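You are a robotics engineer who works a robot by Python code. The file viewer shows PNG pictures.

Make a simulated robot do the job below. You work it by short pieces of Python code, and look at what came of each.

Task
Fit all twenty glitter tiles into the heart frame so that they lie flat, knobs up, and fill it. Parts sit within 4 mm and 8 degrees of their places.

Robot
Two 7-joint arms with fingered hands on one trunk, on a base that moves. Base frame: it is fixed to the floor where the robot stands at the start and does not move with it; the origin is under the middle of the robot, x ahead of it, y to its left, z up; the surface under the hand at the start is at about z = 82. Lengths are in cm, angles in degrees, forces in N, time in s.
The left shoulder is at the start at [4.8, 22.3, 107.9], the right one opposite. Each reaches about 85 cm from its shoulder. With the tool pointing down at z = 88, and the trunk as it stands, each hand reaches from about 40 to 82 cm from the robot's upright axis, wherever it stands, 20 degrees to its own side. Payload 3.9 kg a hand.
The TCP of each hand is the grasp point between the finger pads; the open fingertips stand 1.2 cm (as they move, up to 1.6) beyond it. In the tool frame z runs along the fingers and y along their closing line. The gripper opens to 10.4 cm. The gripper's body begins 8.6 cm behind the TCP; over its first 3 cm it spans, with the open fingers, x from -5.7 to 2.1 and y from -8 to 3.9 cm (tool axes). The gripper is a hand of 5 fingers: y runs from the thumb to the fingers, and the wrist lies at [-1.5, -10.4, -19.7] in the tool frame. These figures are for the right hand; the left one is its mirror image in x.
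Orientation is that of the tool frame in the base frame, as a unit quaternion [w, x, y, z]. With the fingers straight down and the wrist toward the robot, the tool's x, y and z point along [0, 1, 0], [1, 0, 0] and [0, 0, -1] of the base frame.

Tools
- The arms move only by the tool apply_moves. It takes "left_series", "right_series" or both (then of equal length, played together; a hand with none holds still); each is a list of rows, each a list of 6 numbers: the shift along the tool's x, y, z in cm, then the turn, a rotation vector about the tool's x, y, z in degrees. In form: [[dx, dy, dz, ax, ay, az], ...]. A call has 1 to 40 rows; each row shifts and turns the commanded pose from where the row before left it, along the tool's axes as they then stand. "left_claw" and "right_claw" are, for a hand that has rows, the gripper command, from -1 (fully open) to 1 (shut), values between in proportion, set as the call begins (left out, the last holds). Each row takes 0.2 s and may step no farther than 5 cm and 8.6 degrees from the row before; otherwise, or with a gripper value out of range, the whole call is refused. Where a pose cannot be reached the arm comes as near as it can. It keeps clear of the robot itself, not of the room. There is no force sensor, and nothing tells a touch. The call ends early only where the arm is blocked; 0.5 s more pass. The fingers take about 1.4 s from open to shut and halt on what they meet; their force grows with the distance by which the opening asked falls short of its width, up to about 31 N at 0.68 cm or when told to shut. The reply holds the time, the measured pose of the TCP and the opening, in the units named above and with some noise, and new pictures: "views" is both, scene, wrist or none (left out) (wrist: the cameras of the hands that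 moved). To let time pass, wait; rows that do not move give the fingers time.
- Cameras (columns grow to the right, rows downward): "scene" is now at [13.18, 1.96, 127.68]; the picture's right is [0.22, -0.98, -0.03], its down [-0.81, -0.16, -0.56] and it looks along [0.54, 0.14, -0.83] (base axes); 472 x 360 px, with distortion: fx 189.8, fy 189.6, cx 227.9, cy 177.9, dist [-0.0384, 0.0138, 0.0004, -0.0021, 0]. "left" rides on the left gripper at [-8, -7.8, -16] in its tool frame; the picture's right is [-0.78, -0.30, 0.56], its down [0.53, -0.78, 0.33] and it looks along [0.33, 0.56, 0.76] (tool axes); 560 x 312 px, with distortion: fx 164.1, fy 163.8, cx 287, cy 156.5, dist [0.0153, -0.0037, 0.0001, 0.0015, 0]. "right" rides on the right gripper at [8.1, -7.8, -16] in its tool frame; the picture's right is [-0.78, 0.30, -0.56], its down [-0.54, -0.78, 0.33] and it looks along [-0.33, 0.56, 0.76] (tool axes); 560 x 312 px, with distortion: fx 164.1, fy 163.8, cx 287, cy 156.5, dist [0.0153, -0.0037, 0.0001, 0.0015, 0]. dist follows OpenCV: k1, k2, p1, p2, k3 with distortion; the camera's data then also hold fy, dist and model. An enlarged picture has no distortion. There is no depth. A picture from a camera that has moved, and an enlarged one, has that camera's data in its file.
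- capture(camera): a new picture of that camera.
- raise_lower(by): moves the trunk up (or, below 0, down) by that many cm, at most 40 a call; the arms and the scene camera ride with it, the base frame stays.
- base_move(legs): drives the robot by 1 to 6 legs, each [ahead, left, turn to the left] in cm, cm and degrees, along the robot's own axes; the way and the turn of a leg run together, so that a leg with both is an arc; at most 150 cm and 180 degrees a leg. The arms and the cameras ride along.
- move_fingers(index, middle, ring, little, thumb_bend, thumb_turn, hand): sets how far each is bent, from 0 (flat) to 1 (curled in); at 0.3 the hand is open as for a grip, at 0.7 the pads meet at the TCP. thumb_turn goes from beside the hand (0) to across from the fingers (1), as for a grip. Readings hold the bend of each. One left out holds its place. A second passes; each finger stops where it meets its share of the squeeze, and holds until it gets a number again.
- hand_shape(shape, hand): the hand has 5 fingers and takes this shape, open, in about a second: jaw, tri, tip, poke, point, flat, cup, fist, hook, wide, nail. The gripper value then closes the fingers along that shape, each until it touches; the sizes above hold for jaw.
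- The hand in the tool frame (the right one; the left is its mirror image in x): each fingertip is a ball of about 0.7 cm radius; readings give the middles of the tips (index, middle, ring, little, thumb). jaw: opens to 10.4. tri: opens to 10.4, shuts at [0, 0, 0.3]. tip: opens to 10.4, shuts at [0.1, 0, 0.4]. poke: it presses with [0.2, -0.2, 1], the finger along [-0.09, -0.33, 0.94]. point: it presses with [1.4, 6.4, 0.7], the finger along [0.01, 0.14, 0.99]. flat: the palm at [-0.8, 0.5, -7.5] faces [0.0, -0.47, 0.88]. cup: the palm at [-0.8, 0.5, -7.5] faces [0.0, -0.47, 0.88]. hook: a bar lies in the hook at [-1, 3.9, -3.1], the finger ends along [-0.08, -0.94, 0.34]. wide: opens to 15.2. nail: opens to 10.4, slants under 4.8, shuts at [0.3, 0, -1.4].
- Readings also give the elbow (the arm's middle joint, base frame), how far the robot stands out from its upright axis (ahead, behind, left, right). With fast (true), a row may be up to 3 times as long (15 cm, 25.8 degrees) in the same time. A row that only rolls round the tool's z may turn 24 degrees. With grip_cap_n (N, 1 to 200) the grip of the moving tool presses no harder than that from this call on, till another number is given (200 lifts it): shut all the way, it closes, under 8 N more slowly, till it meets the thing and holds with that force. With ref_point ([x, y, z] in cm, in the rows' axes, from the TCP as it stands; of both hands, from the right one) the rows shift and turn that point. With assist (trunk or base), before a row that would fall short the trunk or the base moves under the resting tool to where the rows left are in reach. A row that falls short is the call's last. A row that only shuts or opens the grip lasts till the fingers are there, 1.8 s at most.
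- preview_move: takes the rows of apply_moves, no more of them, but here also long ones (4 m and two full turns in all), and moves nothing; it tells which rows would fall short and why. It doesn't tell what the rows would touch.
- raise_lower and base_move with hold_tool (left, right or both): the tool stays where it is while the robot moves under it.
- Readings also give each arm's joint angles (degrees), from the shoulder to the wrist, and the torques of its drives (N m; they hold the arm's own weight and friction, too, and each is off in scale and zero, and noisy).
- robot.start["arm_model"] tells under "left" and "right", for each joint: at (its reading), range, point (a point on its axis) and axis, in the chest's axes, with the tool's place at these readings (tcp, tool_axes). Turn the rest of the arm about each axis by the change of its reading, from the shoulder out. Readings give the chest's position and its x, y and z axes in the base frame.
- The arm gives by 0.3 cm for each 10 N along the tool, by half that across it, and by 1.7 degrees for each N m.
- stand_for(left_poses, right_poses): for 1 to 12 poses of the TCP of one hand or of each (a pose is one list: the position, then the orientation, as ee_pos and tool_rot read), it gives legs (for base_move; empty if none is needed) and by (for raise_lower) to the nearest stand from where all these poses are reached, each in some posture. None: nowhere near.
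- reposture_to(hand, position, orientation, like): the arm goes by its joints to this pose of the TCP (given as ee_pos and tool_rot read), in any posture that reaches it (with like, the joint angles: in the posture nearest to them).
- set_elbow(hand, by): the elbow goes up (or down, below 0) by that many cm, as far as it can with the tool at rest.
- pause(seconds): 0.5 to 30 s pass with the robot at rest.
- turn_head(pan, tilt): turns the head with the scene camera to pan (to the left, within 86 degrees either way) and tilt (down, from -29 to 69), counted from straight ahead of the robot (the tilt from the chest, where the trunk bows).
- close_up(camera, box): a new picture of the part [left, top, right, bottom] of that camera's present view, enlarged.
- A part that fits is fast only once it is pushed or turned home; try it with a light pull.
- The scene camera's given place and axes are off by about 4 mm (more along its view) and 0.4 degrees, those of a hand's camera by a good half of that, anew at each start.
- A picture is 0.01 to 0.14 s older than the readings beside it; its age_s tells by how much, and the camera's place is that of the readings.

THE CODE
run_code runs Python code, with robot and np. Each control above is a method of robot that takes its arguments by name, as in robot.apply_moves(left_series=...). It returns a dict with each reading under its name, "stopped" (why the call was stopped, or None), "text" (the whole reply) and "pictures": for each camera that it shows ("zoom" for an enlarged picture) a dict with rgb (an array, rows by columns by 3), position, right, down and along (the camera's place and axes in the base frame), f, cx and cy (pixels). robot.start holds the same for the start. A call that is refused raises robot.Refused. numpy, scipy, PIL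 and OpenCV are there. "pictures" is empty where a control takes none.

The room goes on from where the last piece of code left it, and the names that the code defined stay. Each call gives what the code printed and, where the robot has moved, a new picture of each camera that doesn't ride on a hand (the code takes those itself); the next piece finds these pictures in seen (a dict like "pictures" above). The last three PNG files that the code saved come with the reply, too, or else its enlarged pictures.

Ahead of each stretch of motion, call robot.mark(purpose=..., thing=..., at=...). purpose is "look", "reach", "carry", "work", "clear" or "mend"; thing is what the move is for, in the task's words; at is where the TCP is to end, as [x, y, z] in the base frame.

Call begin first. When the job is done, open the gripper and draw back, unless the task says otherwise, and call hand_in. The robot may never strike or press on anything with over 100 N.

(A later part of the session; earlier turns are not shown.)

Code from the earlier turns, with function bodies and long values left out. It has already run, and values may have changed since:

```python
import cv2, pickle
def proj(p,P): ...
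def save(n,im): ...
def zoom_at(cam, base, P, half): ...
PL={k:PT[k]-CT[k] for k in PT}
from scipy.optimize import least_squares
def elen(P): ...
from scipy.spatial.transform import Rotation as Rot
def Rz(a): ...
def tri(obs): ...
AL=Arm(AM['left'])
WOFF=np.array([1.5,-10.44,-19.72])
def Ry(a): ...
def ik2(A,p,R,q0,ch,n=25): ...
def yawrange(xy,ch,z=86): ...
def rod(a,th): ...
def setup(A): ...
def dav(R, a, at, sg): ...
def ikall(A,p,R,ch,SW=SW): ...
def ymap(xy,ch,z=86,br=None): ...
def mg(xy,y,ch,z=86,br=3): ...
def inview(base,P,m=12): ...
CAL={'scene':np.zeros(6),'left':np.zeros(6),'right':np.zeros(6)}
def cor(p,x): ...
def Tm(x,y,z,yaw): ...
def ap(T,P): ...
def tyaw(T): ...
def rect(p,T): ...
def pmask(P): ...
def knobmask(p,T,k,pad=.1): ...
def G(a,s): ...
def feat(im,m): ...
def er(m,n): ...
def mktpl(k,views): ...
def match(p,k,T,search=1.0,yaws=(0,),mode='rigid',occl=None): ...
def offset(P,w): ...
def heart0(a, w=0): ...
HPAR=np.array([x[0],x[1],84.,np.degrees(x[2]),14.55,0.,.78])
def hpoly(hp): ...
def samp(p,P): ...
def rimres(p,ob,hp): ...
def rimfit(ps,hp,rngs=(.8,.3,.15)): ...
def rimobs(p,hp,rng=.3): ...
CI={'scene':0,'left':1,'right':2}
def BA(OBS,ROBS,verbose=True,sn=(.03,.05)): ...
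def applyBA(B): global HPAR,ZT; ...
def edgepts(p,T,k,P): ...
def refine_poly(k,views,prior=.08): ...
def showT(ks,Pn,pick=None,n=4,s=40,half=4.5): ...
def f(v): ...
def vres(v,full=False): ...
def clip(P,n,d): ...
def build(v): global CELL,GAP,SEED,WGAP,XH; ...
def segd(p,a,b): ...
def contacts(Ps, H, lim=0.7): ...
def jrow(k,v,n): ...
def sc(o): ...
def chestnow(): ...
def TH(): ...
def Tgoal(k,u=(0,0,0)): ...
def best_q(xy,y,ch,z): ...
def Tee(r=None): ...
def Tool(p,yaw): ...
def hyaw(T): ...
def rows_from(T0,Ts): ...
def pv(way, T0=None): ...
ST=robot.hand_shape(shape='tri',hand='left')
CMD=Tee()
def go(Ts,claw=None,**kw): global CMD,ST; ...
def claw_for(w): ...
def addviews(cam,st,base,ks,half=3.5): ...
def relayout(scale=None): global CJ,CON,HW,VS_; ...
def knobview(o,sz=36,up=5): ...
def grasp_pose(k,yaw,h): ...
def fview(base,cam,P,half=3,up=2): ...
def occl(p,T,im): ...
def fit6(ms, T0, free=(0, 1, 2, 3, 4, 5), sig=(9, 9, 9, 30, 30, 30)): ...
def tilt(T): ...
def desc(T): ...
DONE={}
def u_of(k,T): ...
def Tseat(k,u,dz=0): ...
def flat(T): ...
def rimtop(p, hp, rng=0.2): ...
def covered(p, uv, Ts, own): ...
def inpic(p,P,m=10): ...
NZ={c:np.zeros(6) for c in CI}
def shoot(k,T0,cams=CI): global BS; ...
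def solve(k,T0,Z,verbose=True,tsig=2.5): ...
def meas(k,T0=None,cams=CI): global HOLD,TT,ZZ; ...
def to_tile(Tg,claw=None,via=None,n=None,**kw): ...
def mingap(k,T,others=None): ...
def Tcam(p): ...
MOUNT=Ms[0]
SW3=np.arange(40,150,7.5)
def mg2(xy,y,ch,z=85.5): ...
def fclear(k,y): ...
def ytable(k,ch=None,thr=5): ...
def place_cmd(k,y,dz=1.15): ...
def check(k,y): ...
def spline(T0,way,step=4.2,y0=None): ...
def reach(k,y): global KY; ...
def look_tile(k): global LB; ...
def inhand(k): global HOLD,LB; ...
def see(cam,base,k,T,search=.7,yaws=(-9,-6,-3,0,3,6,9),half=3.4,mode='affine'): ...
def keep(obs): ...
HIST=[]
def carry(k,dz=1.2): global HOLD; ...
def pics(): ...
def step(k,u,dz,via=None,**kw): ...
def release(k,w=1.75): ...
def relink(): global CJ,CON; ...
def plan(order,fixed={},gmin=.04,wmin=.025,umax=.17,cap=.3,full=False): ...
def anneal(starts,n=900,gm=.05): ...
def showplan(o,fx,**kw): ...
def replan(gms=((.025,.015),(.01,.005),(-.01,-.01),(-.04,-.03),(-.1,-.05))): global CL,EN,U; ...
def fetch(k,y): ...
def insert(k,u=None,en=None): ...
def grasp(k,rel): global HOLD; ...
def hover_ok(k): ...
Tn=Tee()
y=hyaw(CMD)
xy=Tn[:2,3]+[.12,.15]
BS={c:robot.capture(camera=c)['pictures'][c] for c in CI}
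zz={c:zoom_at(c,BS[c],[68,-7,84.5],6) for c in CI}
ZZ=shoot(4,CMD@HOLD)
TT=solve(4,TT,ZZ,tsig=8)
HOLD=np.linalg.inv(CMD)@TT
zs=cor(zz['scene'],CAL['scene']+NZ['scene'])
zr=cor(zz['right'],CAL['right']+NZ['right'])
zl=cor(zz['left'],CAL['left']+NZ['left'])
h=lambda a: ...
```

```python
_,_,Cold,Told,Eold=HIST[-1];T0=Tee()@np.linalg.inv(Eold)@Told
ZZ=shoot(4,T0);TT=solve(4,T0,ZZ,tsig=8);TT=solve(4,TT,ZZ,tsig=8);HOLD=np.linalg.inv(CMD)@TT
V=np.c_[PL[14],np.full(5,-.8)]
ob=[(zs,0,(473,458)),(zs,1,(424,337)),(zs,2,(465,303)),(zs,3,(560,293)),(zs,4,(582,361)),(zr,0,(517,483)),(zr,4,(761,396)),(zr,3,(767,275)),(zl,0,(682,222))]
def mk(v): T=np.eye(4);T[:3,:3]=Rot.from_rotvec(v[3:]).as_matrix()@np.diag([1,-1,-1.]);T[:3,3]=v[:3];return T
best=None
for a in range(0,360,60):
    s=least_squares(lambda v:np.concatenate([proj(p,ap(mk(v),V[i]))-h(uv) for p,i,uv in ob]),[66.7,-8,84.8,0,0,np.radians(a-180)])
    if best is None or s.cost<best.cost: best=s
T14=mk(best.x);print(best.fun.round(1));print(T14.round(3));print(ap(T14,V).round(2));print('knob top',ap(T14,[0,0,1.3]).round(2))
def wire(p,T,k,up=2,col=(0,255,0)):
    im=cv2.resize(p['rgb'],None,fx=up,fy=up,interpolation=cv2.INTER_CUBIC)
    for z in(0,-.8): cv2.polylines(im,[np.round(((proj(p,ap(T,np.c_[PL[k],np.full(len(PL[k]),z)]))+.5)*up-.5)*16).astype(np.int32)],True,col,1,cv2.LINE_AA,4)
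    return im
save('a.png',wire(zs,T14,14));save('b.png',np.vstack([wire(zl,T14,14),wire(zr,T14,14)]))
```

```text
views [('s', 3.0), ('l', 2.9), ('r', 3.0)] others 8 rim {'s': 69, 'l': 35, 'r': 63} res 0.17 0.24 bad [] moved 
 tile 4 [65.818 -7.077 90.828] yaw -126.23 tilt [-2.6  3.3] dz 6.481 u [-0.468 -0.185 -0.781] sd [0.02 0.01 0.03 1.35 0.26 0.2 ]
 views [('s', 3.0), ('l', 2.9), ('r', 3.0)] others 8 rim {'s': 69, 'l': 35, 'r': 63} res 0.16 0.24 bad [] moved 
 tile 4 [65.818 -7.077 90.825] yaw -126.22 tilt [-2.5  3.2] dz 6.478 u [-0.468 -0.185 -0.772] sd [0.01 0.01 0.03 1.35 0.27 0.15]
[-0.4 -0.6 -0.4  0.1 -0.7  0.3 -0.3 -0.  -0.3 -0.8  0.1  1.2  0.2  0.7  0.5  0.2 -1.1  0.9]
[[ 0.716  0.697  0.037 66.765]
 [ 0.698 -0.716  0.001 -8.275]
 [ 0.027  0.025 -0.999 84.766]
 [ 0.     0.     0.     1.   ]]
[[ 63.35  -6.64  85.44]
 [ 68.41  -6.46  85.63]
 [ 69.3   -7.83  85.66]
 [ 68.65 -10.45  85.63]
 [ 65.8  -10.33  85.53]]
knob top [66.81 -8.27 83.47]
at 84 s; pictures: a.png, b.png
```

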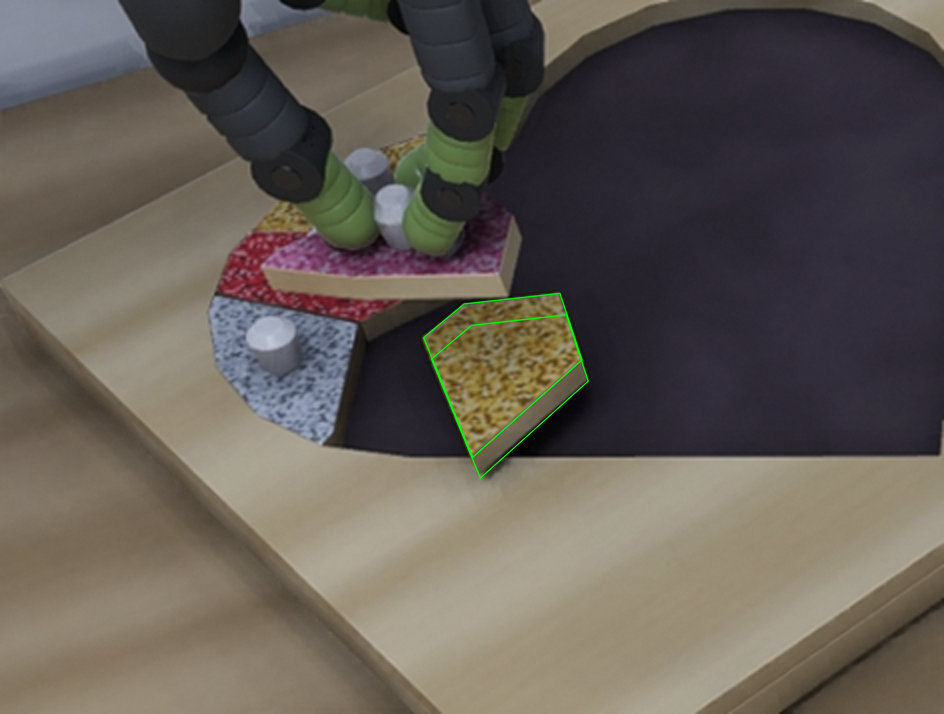

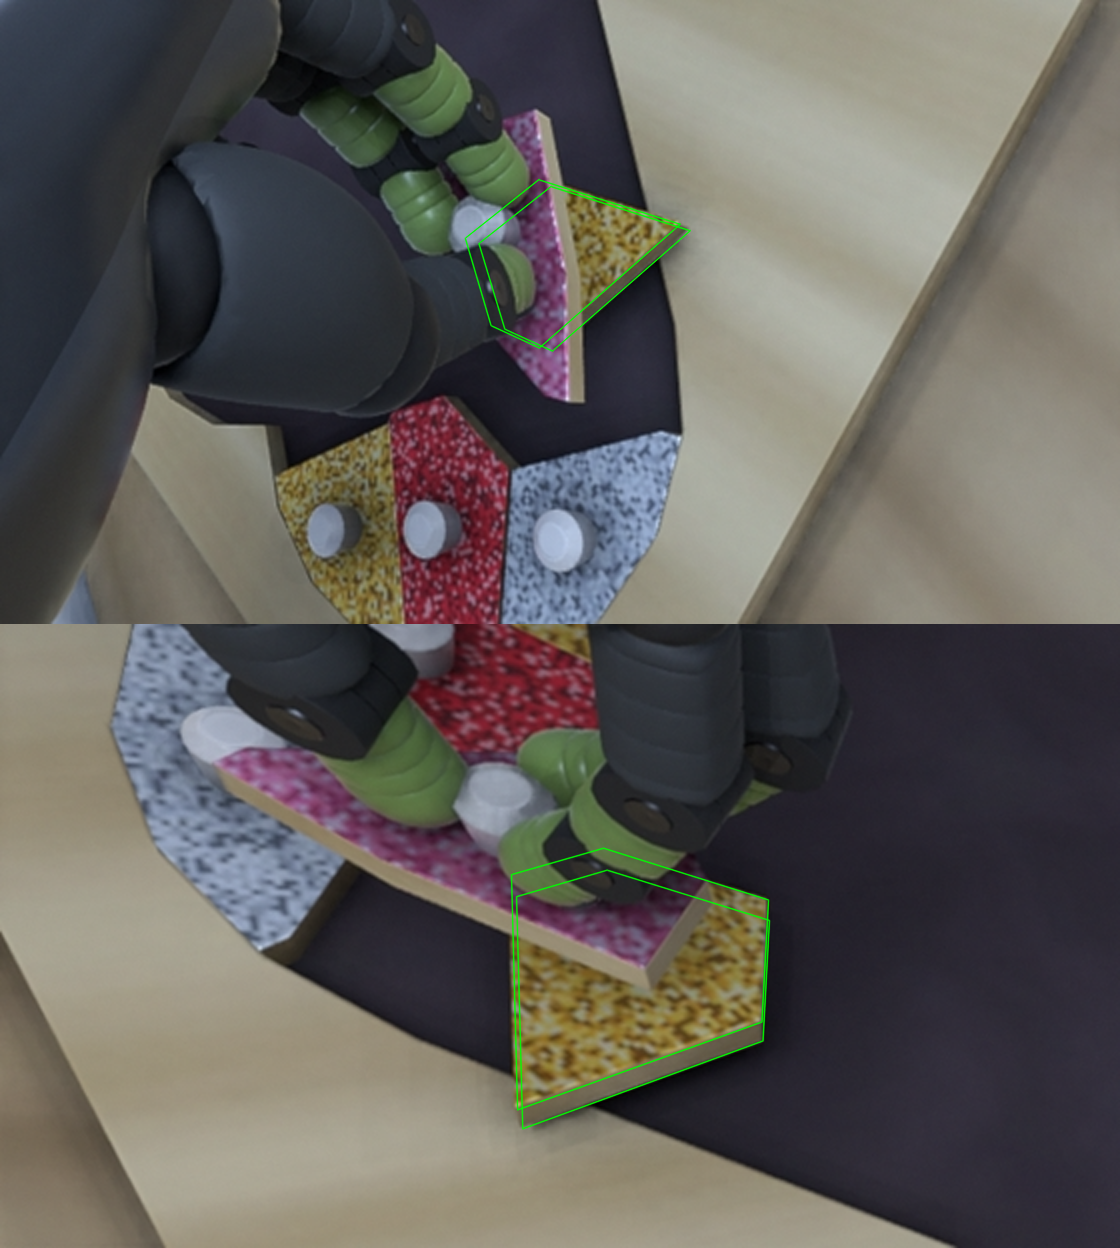

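```python
def Lean(p,yaw,phi):
    # phi>0: the hand's body leans toward the little finger's side (tool +x)
    T=Tool(p,yaw);T[:3,:3]=T[:3,:3]@Ry(-phi);return T
def mgT(T,ch=None):
    ch=ch or chestnow();r=ikall(AL,T[:3,3],T[:3,:3],ch,SW3)
    if r is None: return None
    Q,M,el=r;m=np.where((Q[...,0]>20)&(el[:,2]>95),M,-30)[[1,3]];i=np.unravel_index(m.argmax(),m.shape)
    return round(float(m[i])),Q[[1,3]][i].round().astype(int).tolist(),el[i[1]].round().tolist()
A_=Lean([67.1,-8.45,85.3],-90,-55);print('wrist',ap(A_,WOFF).round(1),'cam',ap(A_,[-8,-7.8,-16]).round(1),mgT(A_))
for y in(-90,-60,-45,-30,-15,0,20,40):
    B_=Lean([68,-19,86],y,55);print(y,ap(B_,WOFF).round(1),mgT(B_))
print(pv([([64.5,-26.5,91],-85),([64.5,-26.5,86.3],-85)],CMD),mgT(Tool([64.5,-26.5,86.3],-85)))
```

```text
wrist [51.8  2.  97.8] cam [49.4 -0.7 87.9] (35, [48, 64, -50, 119, 21, -48, -10], [46.0, 32.0, 97.0])
-90 [85.  -8.6 96.1] None
-60 [77.5 -1.5 96.1] (39, [74, 35, -53, 38, 123, -76, -17], [51.0, 13.0, 98.0])
-45 [72.6  0.4 96.1] (50, [63, 44, -46, 63, 114, -56, 3], [50.0, 20.0, 95.0])
-30 [67.5  1.  96.1] (63, [59, 52, -50, 80, 101, -37, 28], [49.0, 25.0, 95.0])
-15 [62.3  0.1 96.1] (61, [60, 57, -59, 93, 64, -27, 75], [48.0, 27.0, 97.0])
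0 [57.6 -2.  96.1] (52, [60, 57, -61, 102, 28, -39, 116], [48.0, 27.0, 97.0])
20 [52.4 -6.6 96.1] (30, [64, 51, -69, 108, 10, -64, 142], [49.0, 24.0, 96.0])
40 [ 49.1 -12.7  96.1] (16, [70, 42, -76, 105, 7, -89, 156], [51.0, 18.0, 96.0])
every row is in reach (57, [92, 34, -84, 68, 96, -56, -19], [53.0, 12.0, 106.0])
at 84 s; pictures: scene
```

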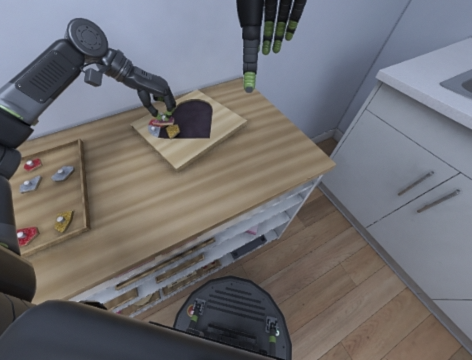

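```python
robot.mark(purpose='mend',thing='glitter tile',at=[64.5,-26.5,86.3])
Tp=Tm(64.5,-26.5,HPAR[2]+.8+.5,tyaw(TT)+17);C=Tp@np.linalg.inv(flat(TT))@CMD
go(spline(CMD,[([C[0,3],C[1,3],91],hyaw(C)),(C[:3,3],hyaw(C))]));meas(4);pics()
```

```text
t86.4 at [ 64.47 -26.24  86.56] -85.1 err [-0.24 -0.11 -0.26] [ 0.23 -0.1  -0.4 ] w 0.32 elb [ 52.  11. 103.] [ 86  33 -72  69  88 -63 -18]
 views [('s', 4.6), ('l', 3.4), ('r', 2.3)] others 5 rim {'s': 47, 'l': 12, 'r': 17} res 0.34 0.2 bad [] moved 
 tile 4 [ 64.378 -26.242  85.439] yaw -107.49 tilt [-3.7  2.1] dz 1.092 u [ -8.737 -17.534  17.963] sd [0.01 0.02 0.03 1.15 0.46 0.3 ]
at 86 s; pictures: scene, a.png
```

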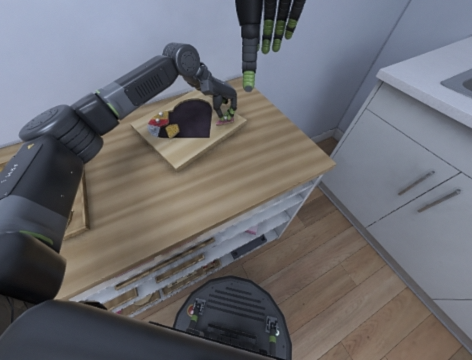

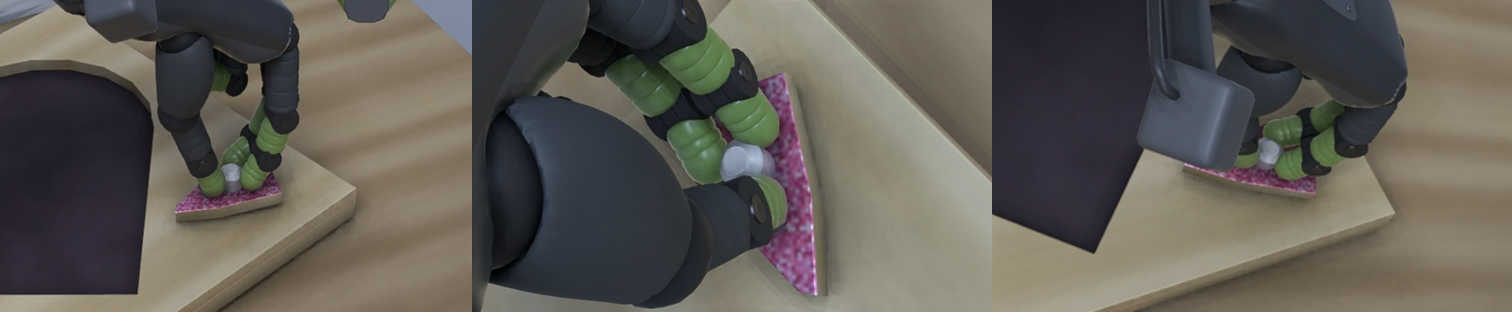

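```python
to_tile(Tm(*TT[:2,3],HPAR[2]+.82,tyaw(TT)))
go([CMD],claw_for(3.2));meas(4);pics();print(ST['left_fingertips'])
T4park=TT.copy()
if abs(TT[2,3]-HPAR[2]-.8)<.1:
    p=CMD[:3,3].copy();Ts=[]
    for d in(.4,1.0,1.8,3.2,5,6):
        T=CMD.copy();T[2,3]+=d;Ts.append(T)
    go(Ts)
    ST=robot.hand_shape(shape='tip',hand='left');print(ST['left_fingertips'],ST['left_grip_width'])
    S=robot.capture(camera='scene')['pictures']['scene'];z=zoom_at('scene',S,CMD[:3,3]+[0,0,1],8);save('b.png',cv2.resize(z['rgb'],None,fx=2,fy=2,interpolation=cv2.INTER_CUBIC))
```

```text
t87.2 at [ 64.65 -26.16  86.31] -84.9 err [-0.15  0.02 -0.21] [ 0.25 -0.16 -0.14] w 0.34 elb [ 52.  10. 103.] [ 87  30 -71  63  90 -66 -20]
t89.0 at [ 64.65 -26.19  86.35] -84.9 err [-0.15 -0.01 -0.17] [ 0.12  0.06 -0.14] w 3.36 elb [ 52.  10. 103.] [ 87  30 -71  63  90 -66 -20]
 views [('s', 6.5), ('l', 6.3), ('r', 6.6)] others 5 rim {'s': 45, 'l': 11, 'r': 22} res 0.26 0.12 bad [] moved 
 tile 4 [ 64.303 -26.269  85.125] yaw -107.83 tilt [ 0.1 -0. ] dz 0.778 u [ -8.817 -17.532  17.623] sd [0.01 0.02 0.02 0.35 0.29 0.16]
[[-0.91, 2.23, 0.44], [0.86, 2.31, 0.35], [2.49, -0.61, -5.7], [3.62, -0.74, -6.32], [-0.01, -2.35, 0.3]]
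t90.6 at [ 64.74 -26.42  92.21] -84.9 err [-0.06 -0.24 -0.31] [ 0.23  0.07 -0.14] w 3.35 elb [ 52.  10. 107.] [ 93  30 -70  62  92 -72 -19]
[[-0.13, 5.82, 0.2], [0.97, -0.33, -4.56], [2.56, -0.73, -5.53], [3.62, -0.8, -6.25], [0.05, -5.91, 0.18]] 9.14
at 93 s; pictures: scene, a.png, b.png
```

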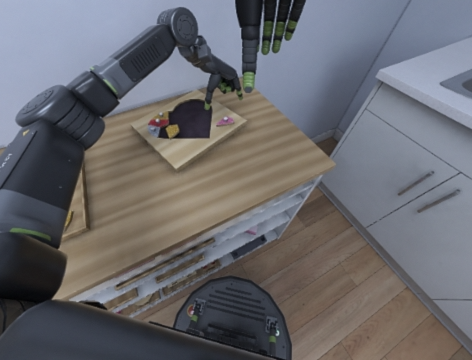

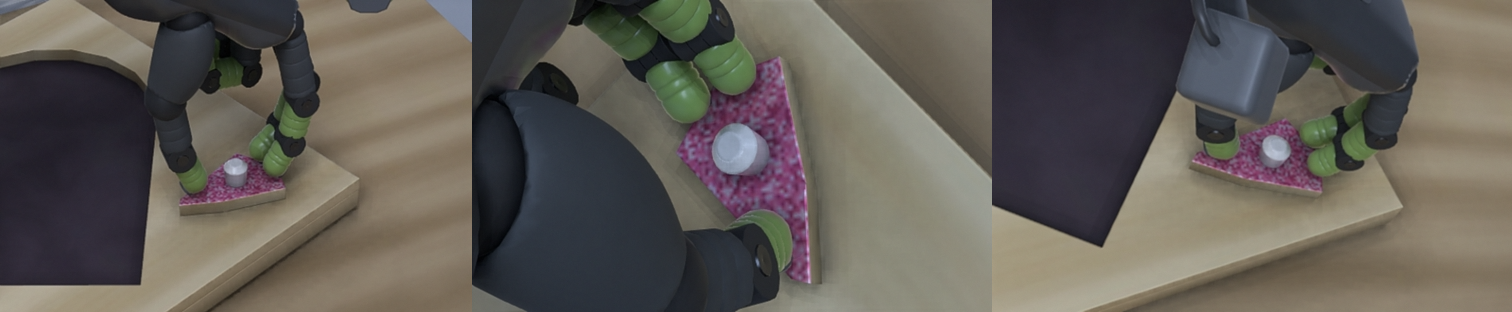

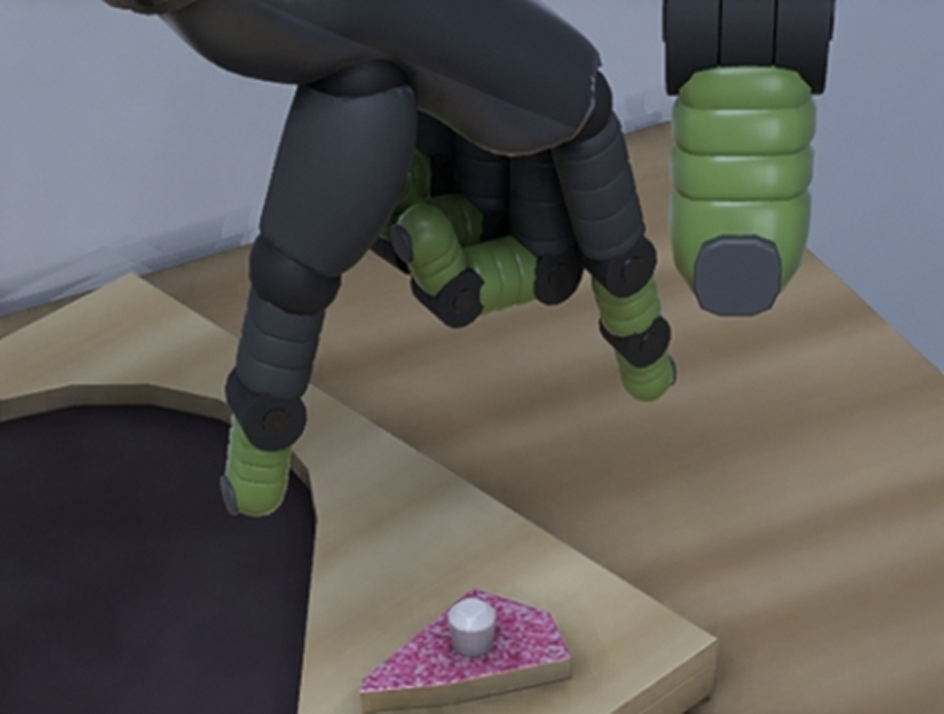

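```python
from scipy.spatial.transform import Slerp
def line(T0,T1,step=3.5,astep=7.5):
    d=np.linalg.norm(T1[:3,3]-T0[:3,3]);dr=Rot.from_matrix(T1[:3,:3]@T0[:3,:3].T).as_rotvec();S=max(d/step,np.degrees(np.linalg.norm(dr))/astep);n=1
    while True:
        w=np.minimum(np.minimum(np.arange(1,n+1)*.45,np.arange(n,0,-1)*.4),1)
        if w.sum()>=S: break
        n+=1
    out=[]
    for f in np.cumsum(w)/w.sum():
        T=np.eye(4);T[:3,:3]=Rot.from_rotvec(dr*f).as_matrix()@T0[:3,:3];T[:3,3]=T0[:3,3]+f*(T1[:3,3]-T0[:3,3]);out.append(T)
    return out
PIN=np.array([67.15,-8.45,85.2]);A_=Lean(PIN,-90,-55);A_[:3,3]=PIN-A_[:3,2]*.3-np.array([-.12,-.15,-.1])
A1=A_.copy();A1[2,3]+=4.5;A2=A_.copy();A2[2,3]+=1.8
Ts=line(CMD,A1)+line(A1,A2,1.2)
c=robot.preview_move(left_series=rows_from(CMD,Ts))['text'];print(c)
robot.mark(purpose='mend',thing='glitter tile',at=[float(a) for a in A_[:3,3]])
if 'every' in c: go(Ts,claw_for(5.6),grip_cap_n=12)
print(ST['left_fingertips'],ap(Tee(),np.array(ST['left_fingertips'])[[0,4]]).round(2))
def views(P,half=4.5):
    global BS,zz
    BS={c:robot.capture(camera=c)['pictures'][c] for c in CI};zz={c:zoom_at(c,BS[c],P,half) for c in CI}
    up=lambda a:cv2.resize(a,None,fx=2,fy=2,interpolation=cv2.INTER_CUBIC)
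    save('a.png',up(zz['scene']['rgb']));save('b.png',up(np.vstack([zz['left']['rgb'],zz['right']['rgb']])))
views(PIN+[0,0,.8])
```

```text
every row is in reach
left fingertips at the last pose, as now bent (base frame): [[67.0, -14.2, 87.1], [63.6, -8.0, 90.6], [63.8, -7.8, 92.4], [63.9, -7.7, 93.7], [67.0, -2.5, 87.2]]
t98.4 at [66.79 -8.51 87.2 ] -90.0 err [-0.23 -0.21 -0.07] [ 0.41  0.08 -0.04] w 5.64 elb [ 47.  32. 103.] [ 75  69 -79 120  22 -47   2]
[[-0.05, 3.5, 0.41], [0.89, -0.49, -4.71], [2.56, -0.73, -5.53], [3.62, -0.8, -6.25], [-0.01, -3.56, 0.3]] [[ 67.09 -12.01  86.9 ]
 [ 67.03  -4.95  87.04]]
at 98 s; pictures: scene, a.png, b.png
```

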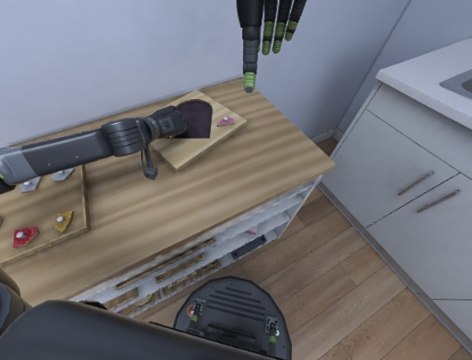

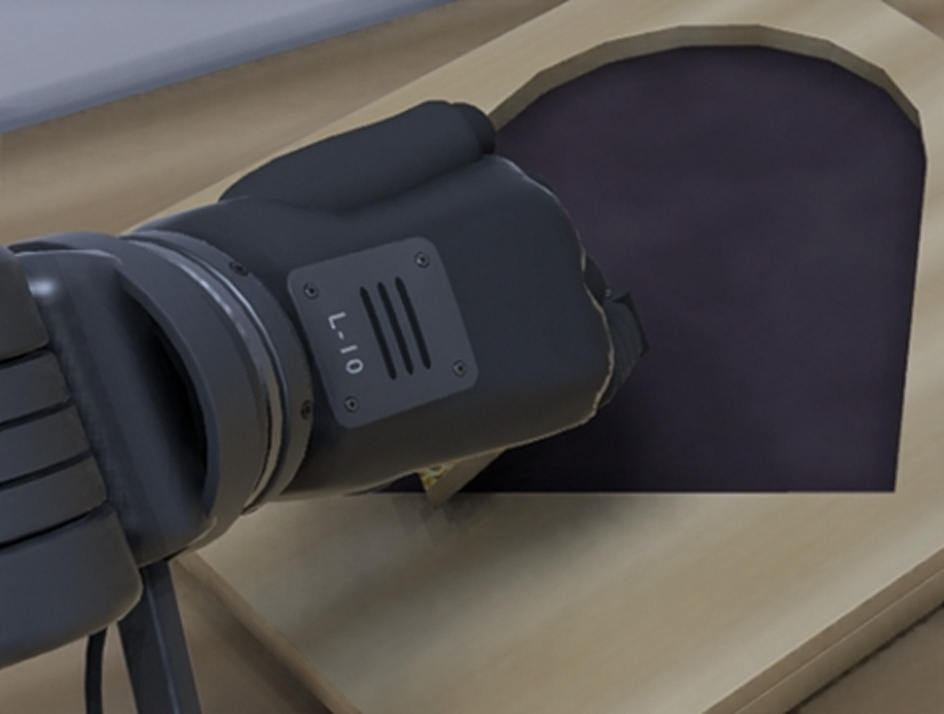

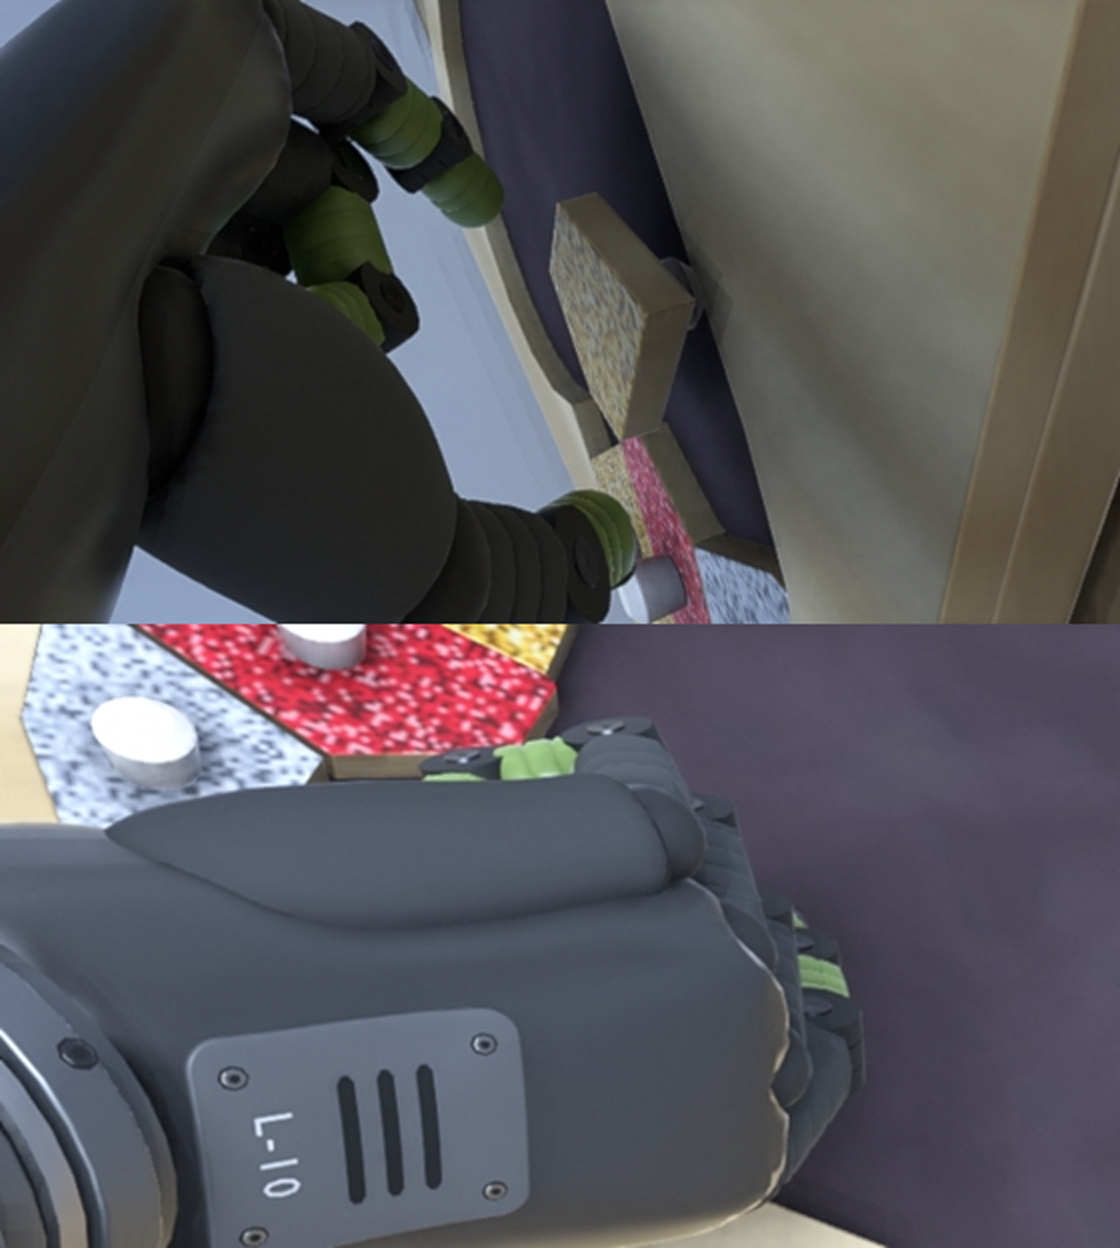

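```python
pl=cor(zz['left'],'left');V0=np.c_[PL[14],np.zeros(5)]
ob=[(V[0],(648,315)),(V[1],(622,438)),(V[3],(550,265)),(V[4],(556,204)),(V0[0],(695,298)),(V0[4],(597,192)),(V0[1],(665,422))]
s=least_squares(lambda d:np.r_[np.concatenate([proj(pl,ap(T14,P)+d)-h(uv) for P,uv in ob])/1.,d/.15],np.zeros(3));print(s.x.round(2),s.fun.round(1))
def tipsover(im,c,up=2):
    for t in np.array(ST['left_fingertips'])[[0,4]]:
        Q=ap(Tcam(BS['left'])@np.linalg.inv(MOUNT),t+[.2,-.2,0]);uv=(proj(c,Q)+.5)*up-.5;cv2.circle(im,tuple(uv.round().astype(int)),int(.7*up*c['f']/((Q-c['position'])@c['along'])),(255,255,0),1)
    return im
W=Tcam(BS['left'])@np.linalg.inv(MOUNT);tips=ap(W,np.array(ST['left_fingertips'])[[0,4]]+[.15,-.15,0]);print(tips.round(2),PIN+s.x)
T14s=T14.copy();T14s[:3,3]+=s.x;save('c.png',tipsover(wire(pl,T14s,14),pl))
```

```text
[ 0.23 -0.   -0.02] [ 2.5 -2.1 -2.8 -0.1 -1.4  1.9  1.9 -0.9  2.7 -0.3  0.7  0.2 -5.1  2.   1.6 -0.  -0.1]
[[ 67.12 -11.59  86.92]
 [ 67.04  -4.53  87.07]] [67.38376308 -8.45285097 85.18205406]
at 98 s; pictures: c.png
```

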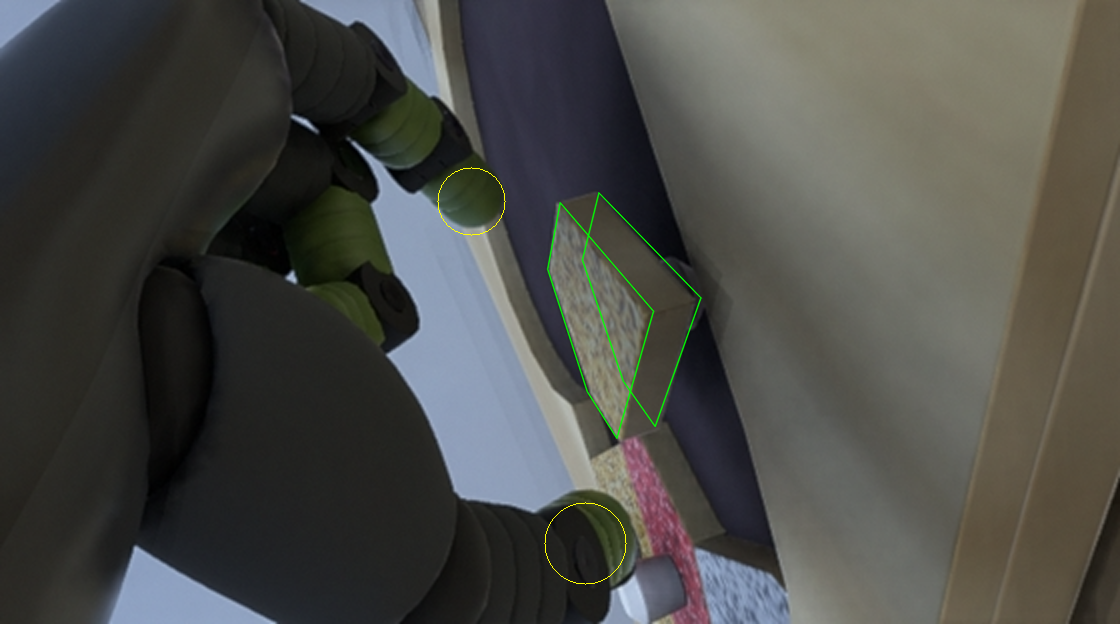

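```python
C=CMD.copy();C[:3,3]+=[.25,-.3,-1.7];M_=C.copy();M_[2,3]+=1.0
go([M_]+line(M_,C,.5));views(PIN);print(ST['left_fingertips'])
pl=cor(zz['left'],'left');save('c.png',tipsover(wire(pl,T14s,14),pl))
```

```text
t99.8 at [67.15 -8.75 85.46] -90.0 err [-0.12 -0.15 -0.11] [ 0.41  0.08 -0.04] w 5.64 elb [ 47.  32. 102.] [ 72  68 -79 118  18 -46   4]
[[-0.05, 3.5, 0.41], [0.89, -0.49, -4.71], [2.56, -0.73, -5.53], [3.62, -0.8, -6.25], [-0.01, -3.56, 0.3]]
at 100 s; pictures: scene, a.png, b.png, c.png
```

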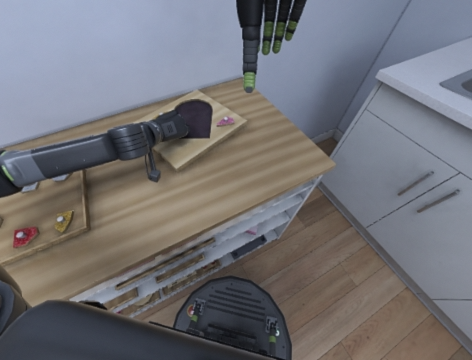

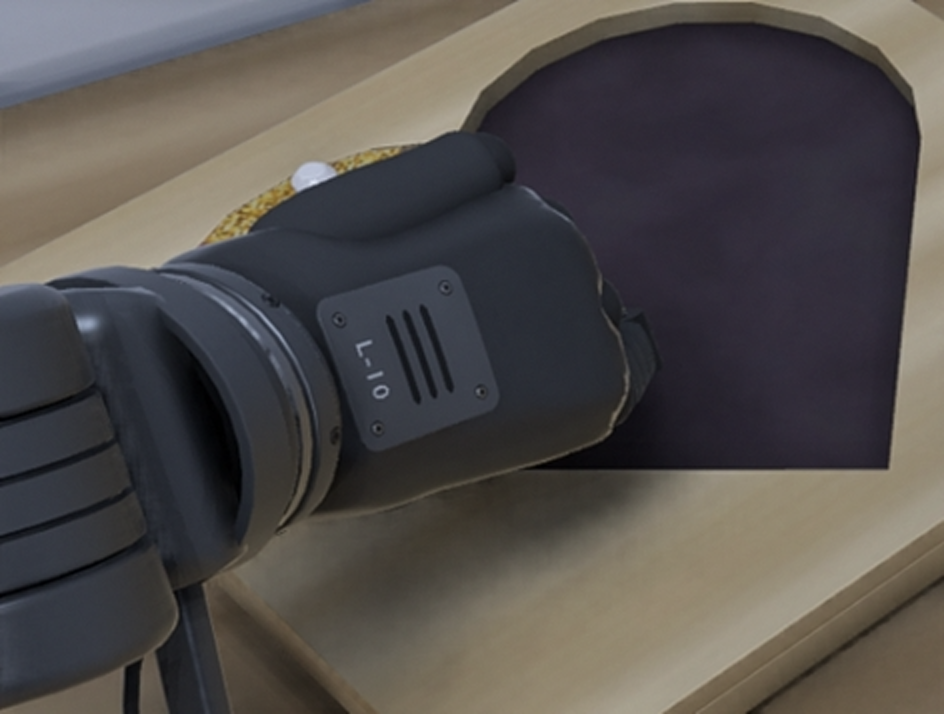

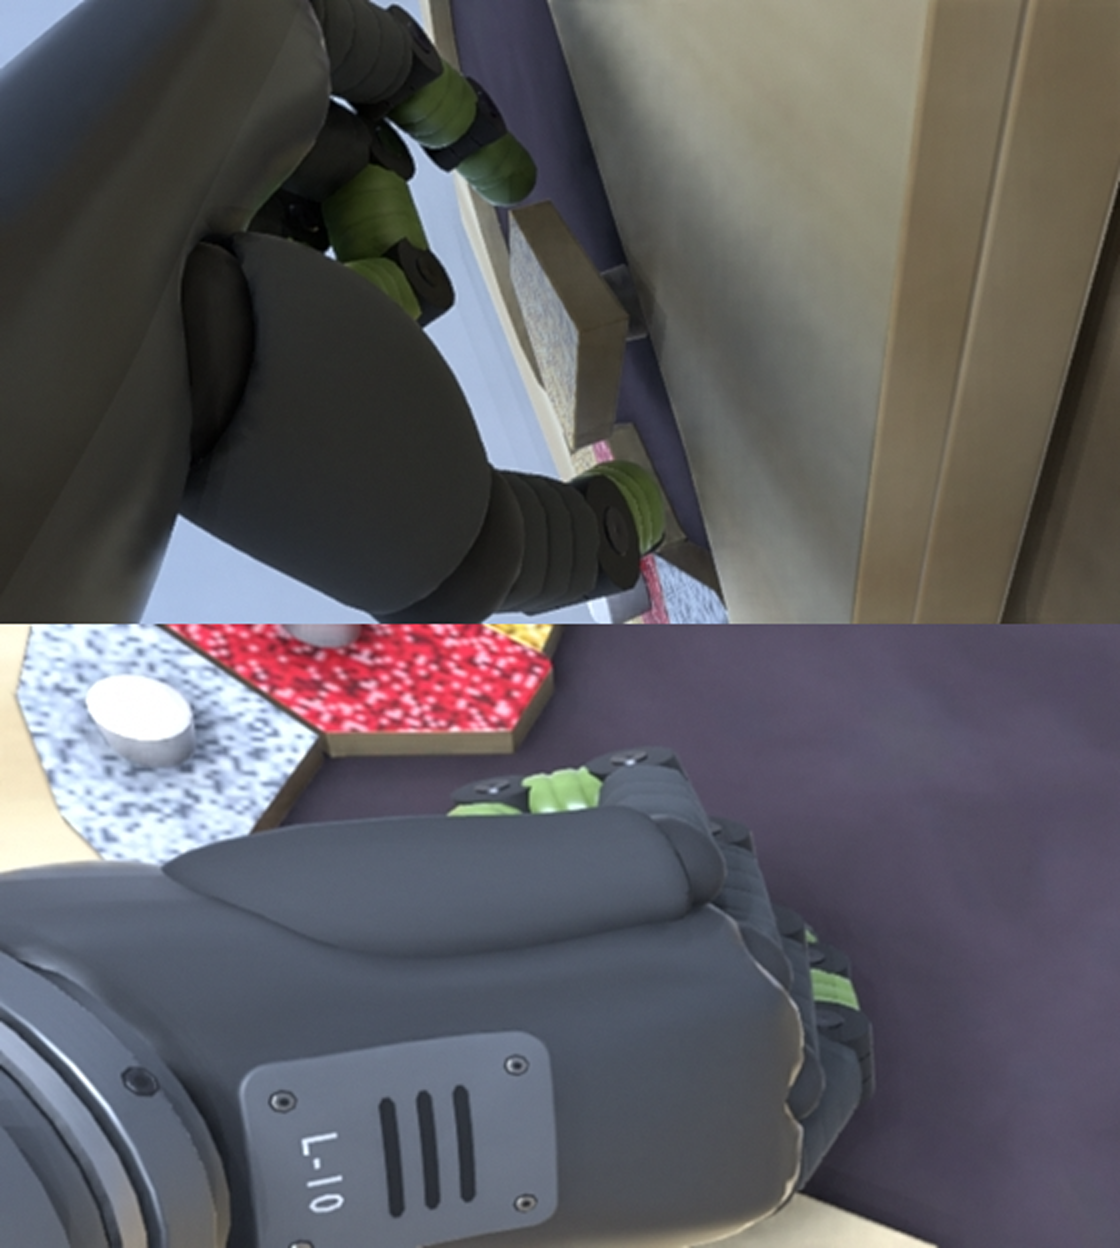

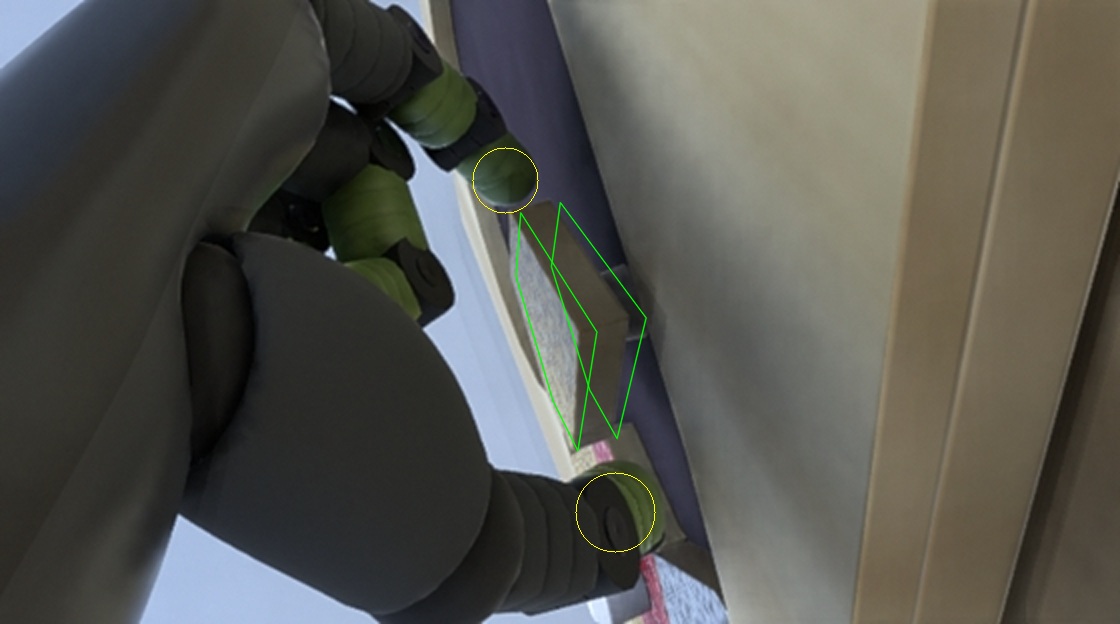

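```python
C=CMD.copy();C[2,3]-=.09;go([C])
go([CMD,CMD],1.0,grip_cap_n=10);print(ST['left_fingertips']);views(PIN);im1=zz['left']['rgb']
if 3.2<ST['left_grip_width']<4.4:
    C=CMD.copy();C[2,3]+=3.5;go(line(CMD,C,1.2));print(ST['left_fingertips']);views(PIN+[0,0,3.5])
save('a.png',cv2.resize(im1,None,fx=2,fy=2,interpolation=cv2.INTER_CUBIC))
```

```text
t100.3 at [67.15 -8.74 85.44] -90.0 err [-0.12 -0.14 -0.04] [ 0.41  0.08 -0.04] w 5.64 elb [ 47.  32. 102.] [ 72  68 -79 118  18 -46   4]
t102.3 at [67.18 -8.64 85.39] -90.0 err [-0.09 -0.04 -0.09] [ 0.41  0.08 -0.04] w 3.41 elb [ 47.  32. 102.] [ 72  68 -79 118  18 -46   4]
[[0.04, 2.32, 0.39], [0.79, -0.38, -5.45], [2.47, -0.76, -6.05], [3.65, -0.75, -6.7], [-0.07, -2.67, 0.33]]
t103.8 at [66.99 -8.78 88.93] -90.0 err [-0.28 -0.18 -0.05] [ 0.41  0.08 -0.04] w 3.41 elb [ 47.  32. 103.] [ 77  69 -78 120  25 -48  -1]
[[0.04, 2.32, 0.39], [0.8, -0.15, -5.91], [2.4, -0.36, -6.61], [3.67, -0.56, -7.07], [-0.07, -2.67, 0.33]]
at 104 s; pictures: scene, b.png, a.png
```

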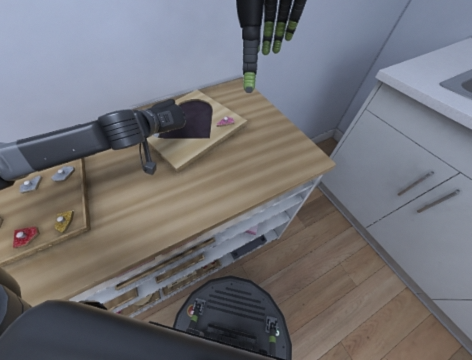

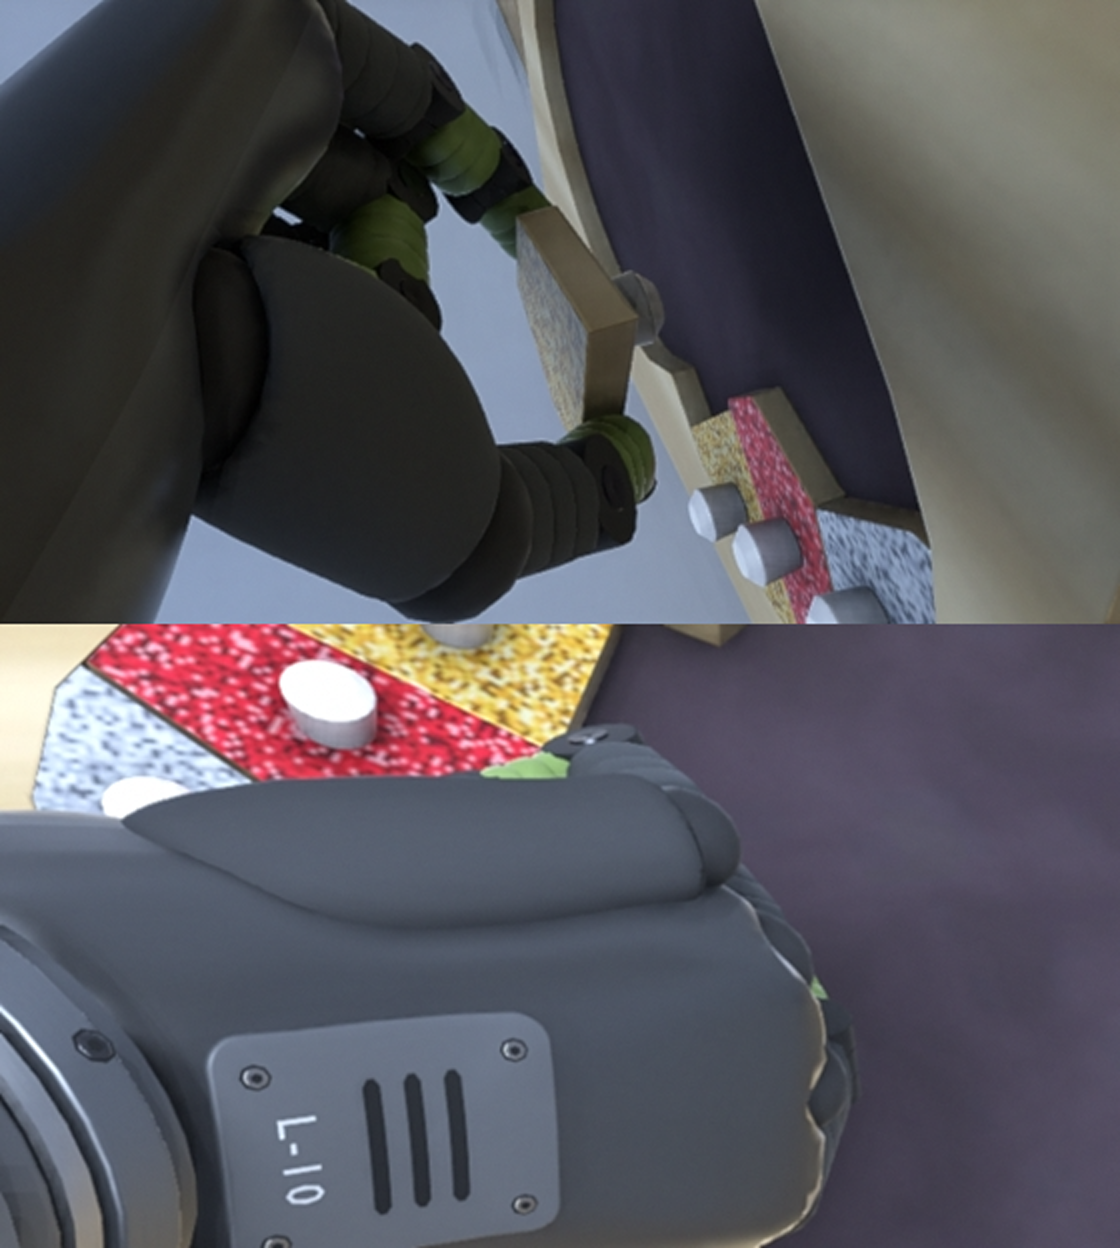

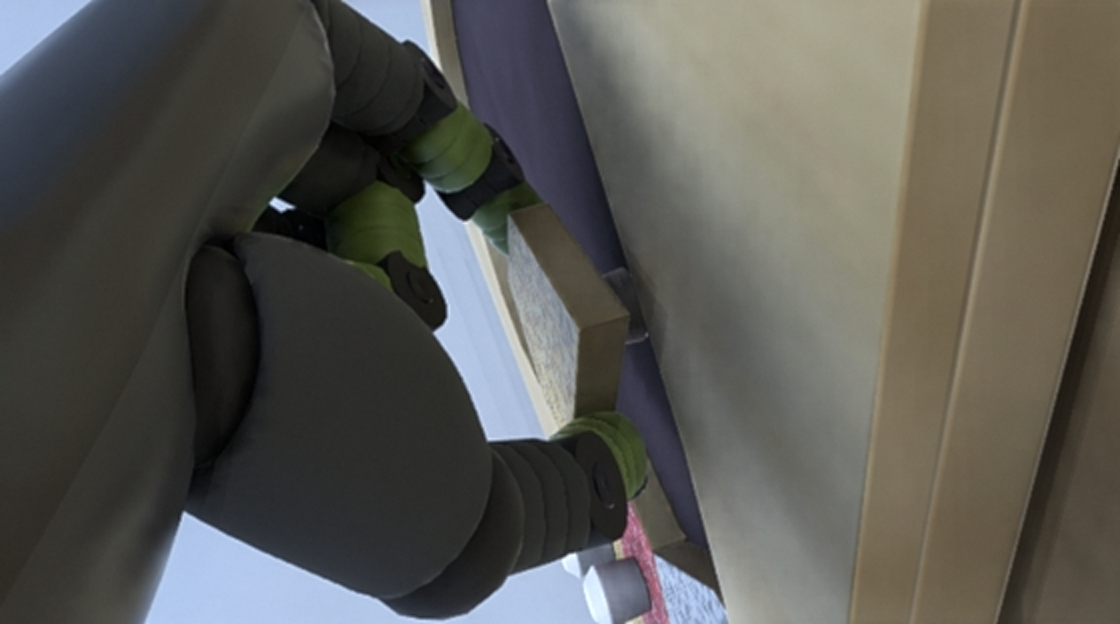

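```python
T14l=Tm(*T14[:2,3],84.85,0)@np.diag([1,1,1,1.]);T14l[:3,:3]=Rz(tyaw(T14))@np.diag([1,-1,-1.])
Cg=CMD.copy();Cg[2,3]-=3.5;HOLD=np.linalg.inv(Cg)@T14l
p0=CMD[:3,3].copy();p1=np.array([68,-19,87.6]);n=22;Ts=[]
for i in range(1,n+1):
    f=i/n;f=f-np.sin(2*np.pi*f)/(2*np.pi)*.45
    p=p0+(p1-p0)*f;p[2]=p0[2]+(p1[2]-p0[2])*f**4+.8*np.sin(np.pi*f);Ts.append(Lean(p,-90+50*f,-55+110*f))
print(np.abs(np.linalg.norm(np.array(rows_from(CMD,Ts))[:,3:],axis=1)).max())
c=robot.preview_move(left_series=rows_from(CMD,Ts))['text'];print(c)
Te=Ts[-1]@HOLD;print(ap(Te,V).round(2),Te[:3,2].round(2))
robot.mark(purpose='mend',thing='glitter tile',at=[68,-19,86])
if 'every' in c:
    go(Ts);views(CMD[:3,3],5.5);print(ST['left_fingertips'])
    save('c.png',wire(cor(zz['scene'],CAL['scene']+NZ['scene']),CMD@HOLD,14))
```

```text
7.929464602932929
every row is in reach
left fingertips at the last pose, as now bent (base frame): [[69.3, -20.9, 87.2], [71.0, -15.0, 90.2], [71.9, -13.7, 89.2], [72.5, -12.8, 88.5], [65.6, -17.7, 87.3]]
[[ 67.45 -16.6   91.2 ]
 [ 66.21 -17.81  86.45]
 [ 67.06 -18.92  85.61]
 [ 69.21 -20.44  86.22]
 [ 69.74 -19.61  88.9 ]] [-0.6  -0.72  0.34]
t108.9 at [ 67.79 -19.05  87.3 ] -40.2 err [-0.21 -0.05 -0.3 ] [ 0.62  0.06 -0.16] w 3.41 elb [50. 23. 97.] [ 67  50 -56  71 116 -47  11]
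[[0.04, 2.32, 0.39], [0.8, -0.15, -5.91], [2.4, -0.36, -6.61], [3.67, -0.56, -7.07], [0.13, -2.56, 0.29]]
at 109 s; pictures: scene, a.png, b.png, c.png
```

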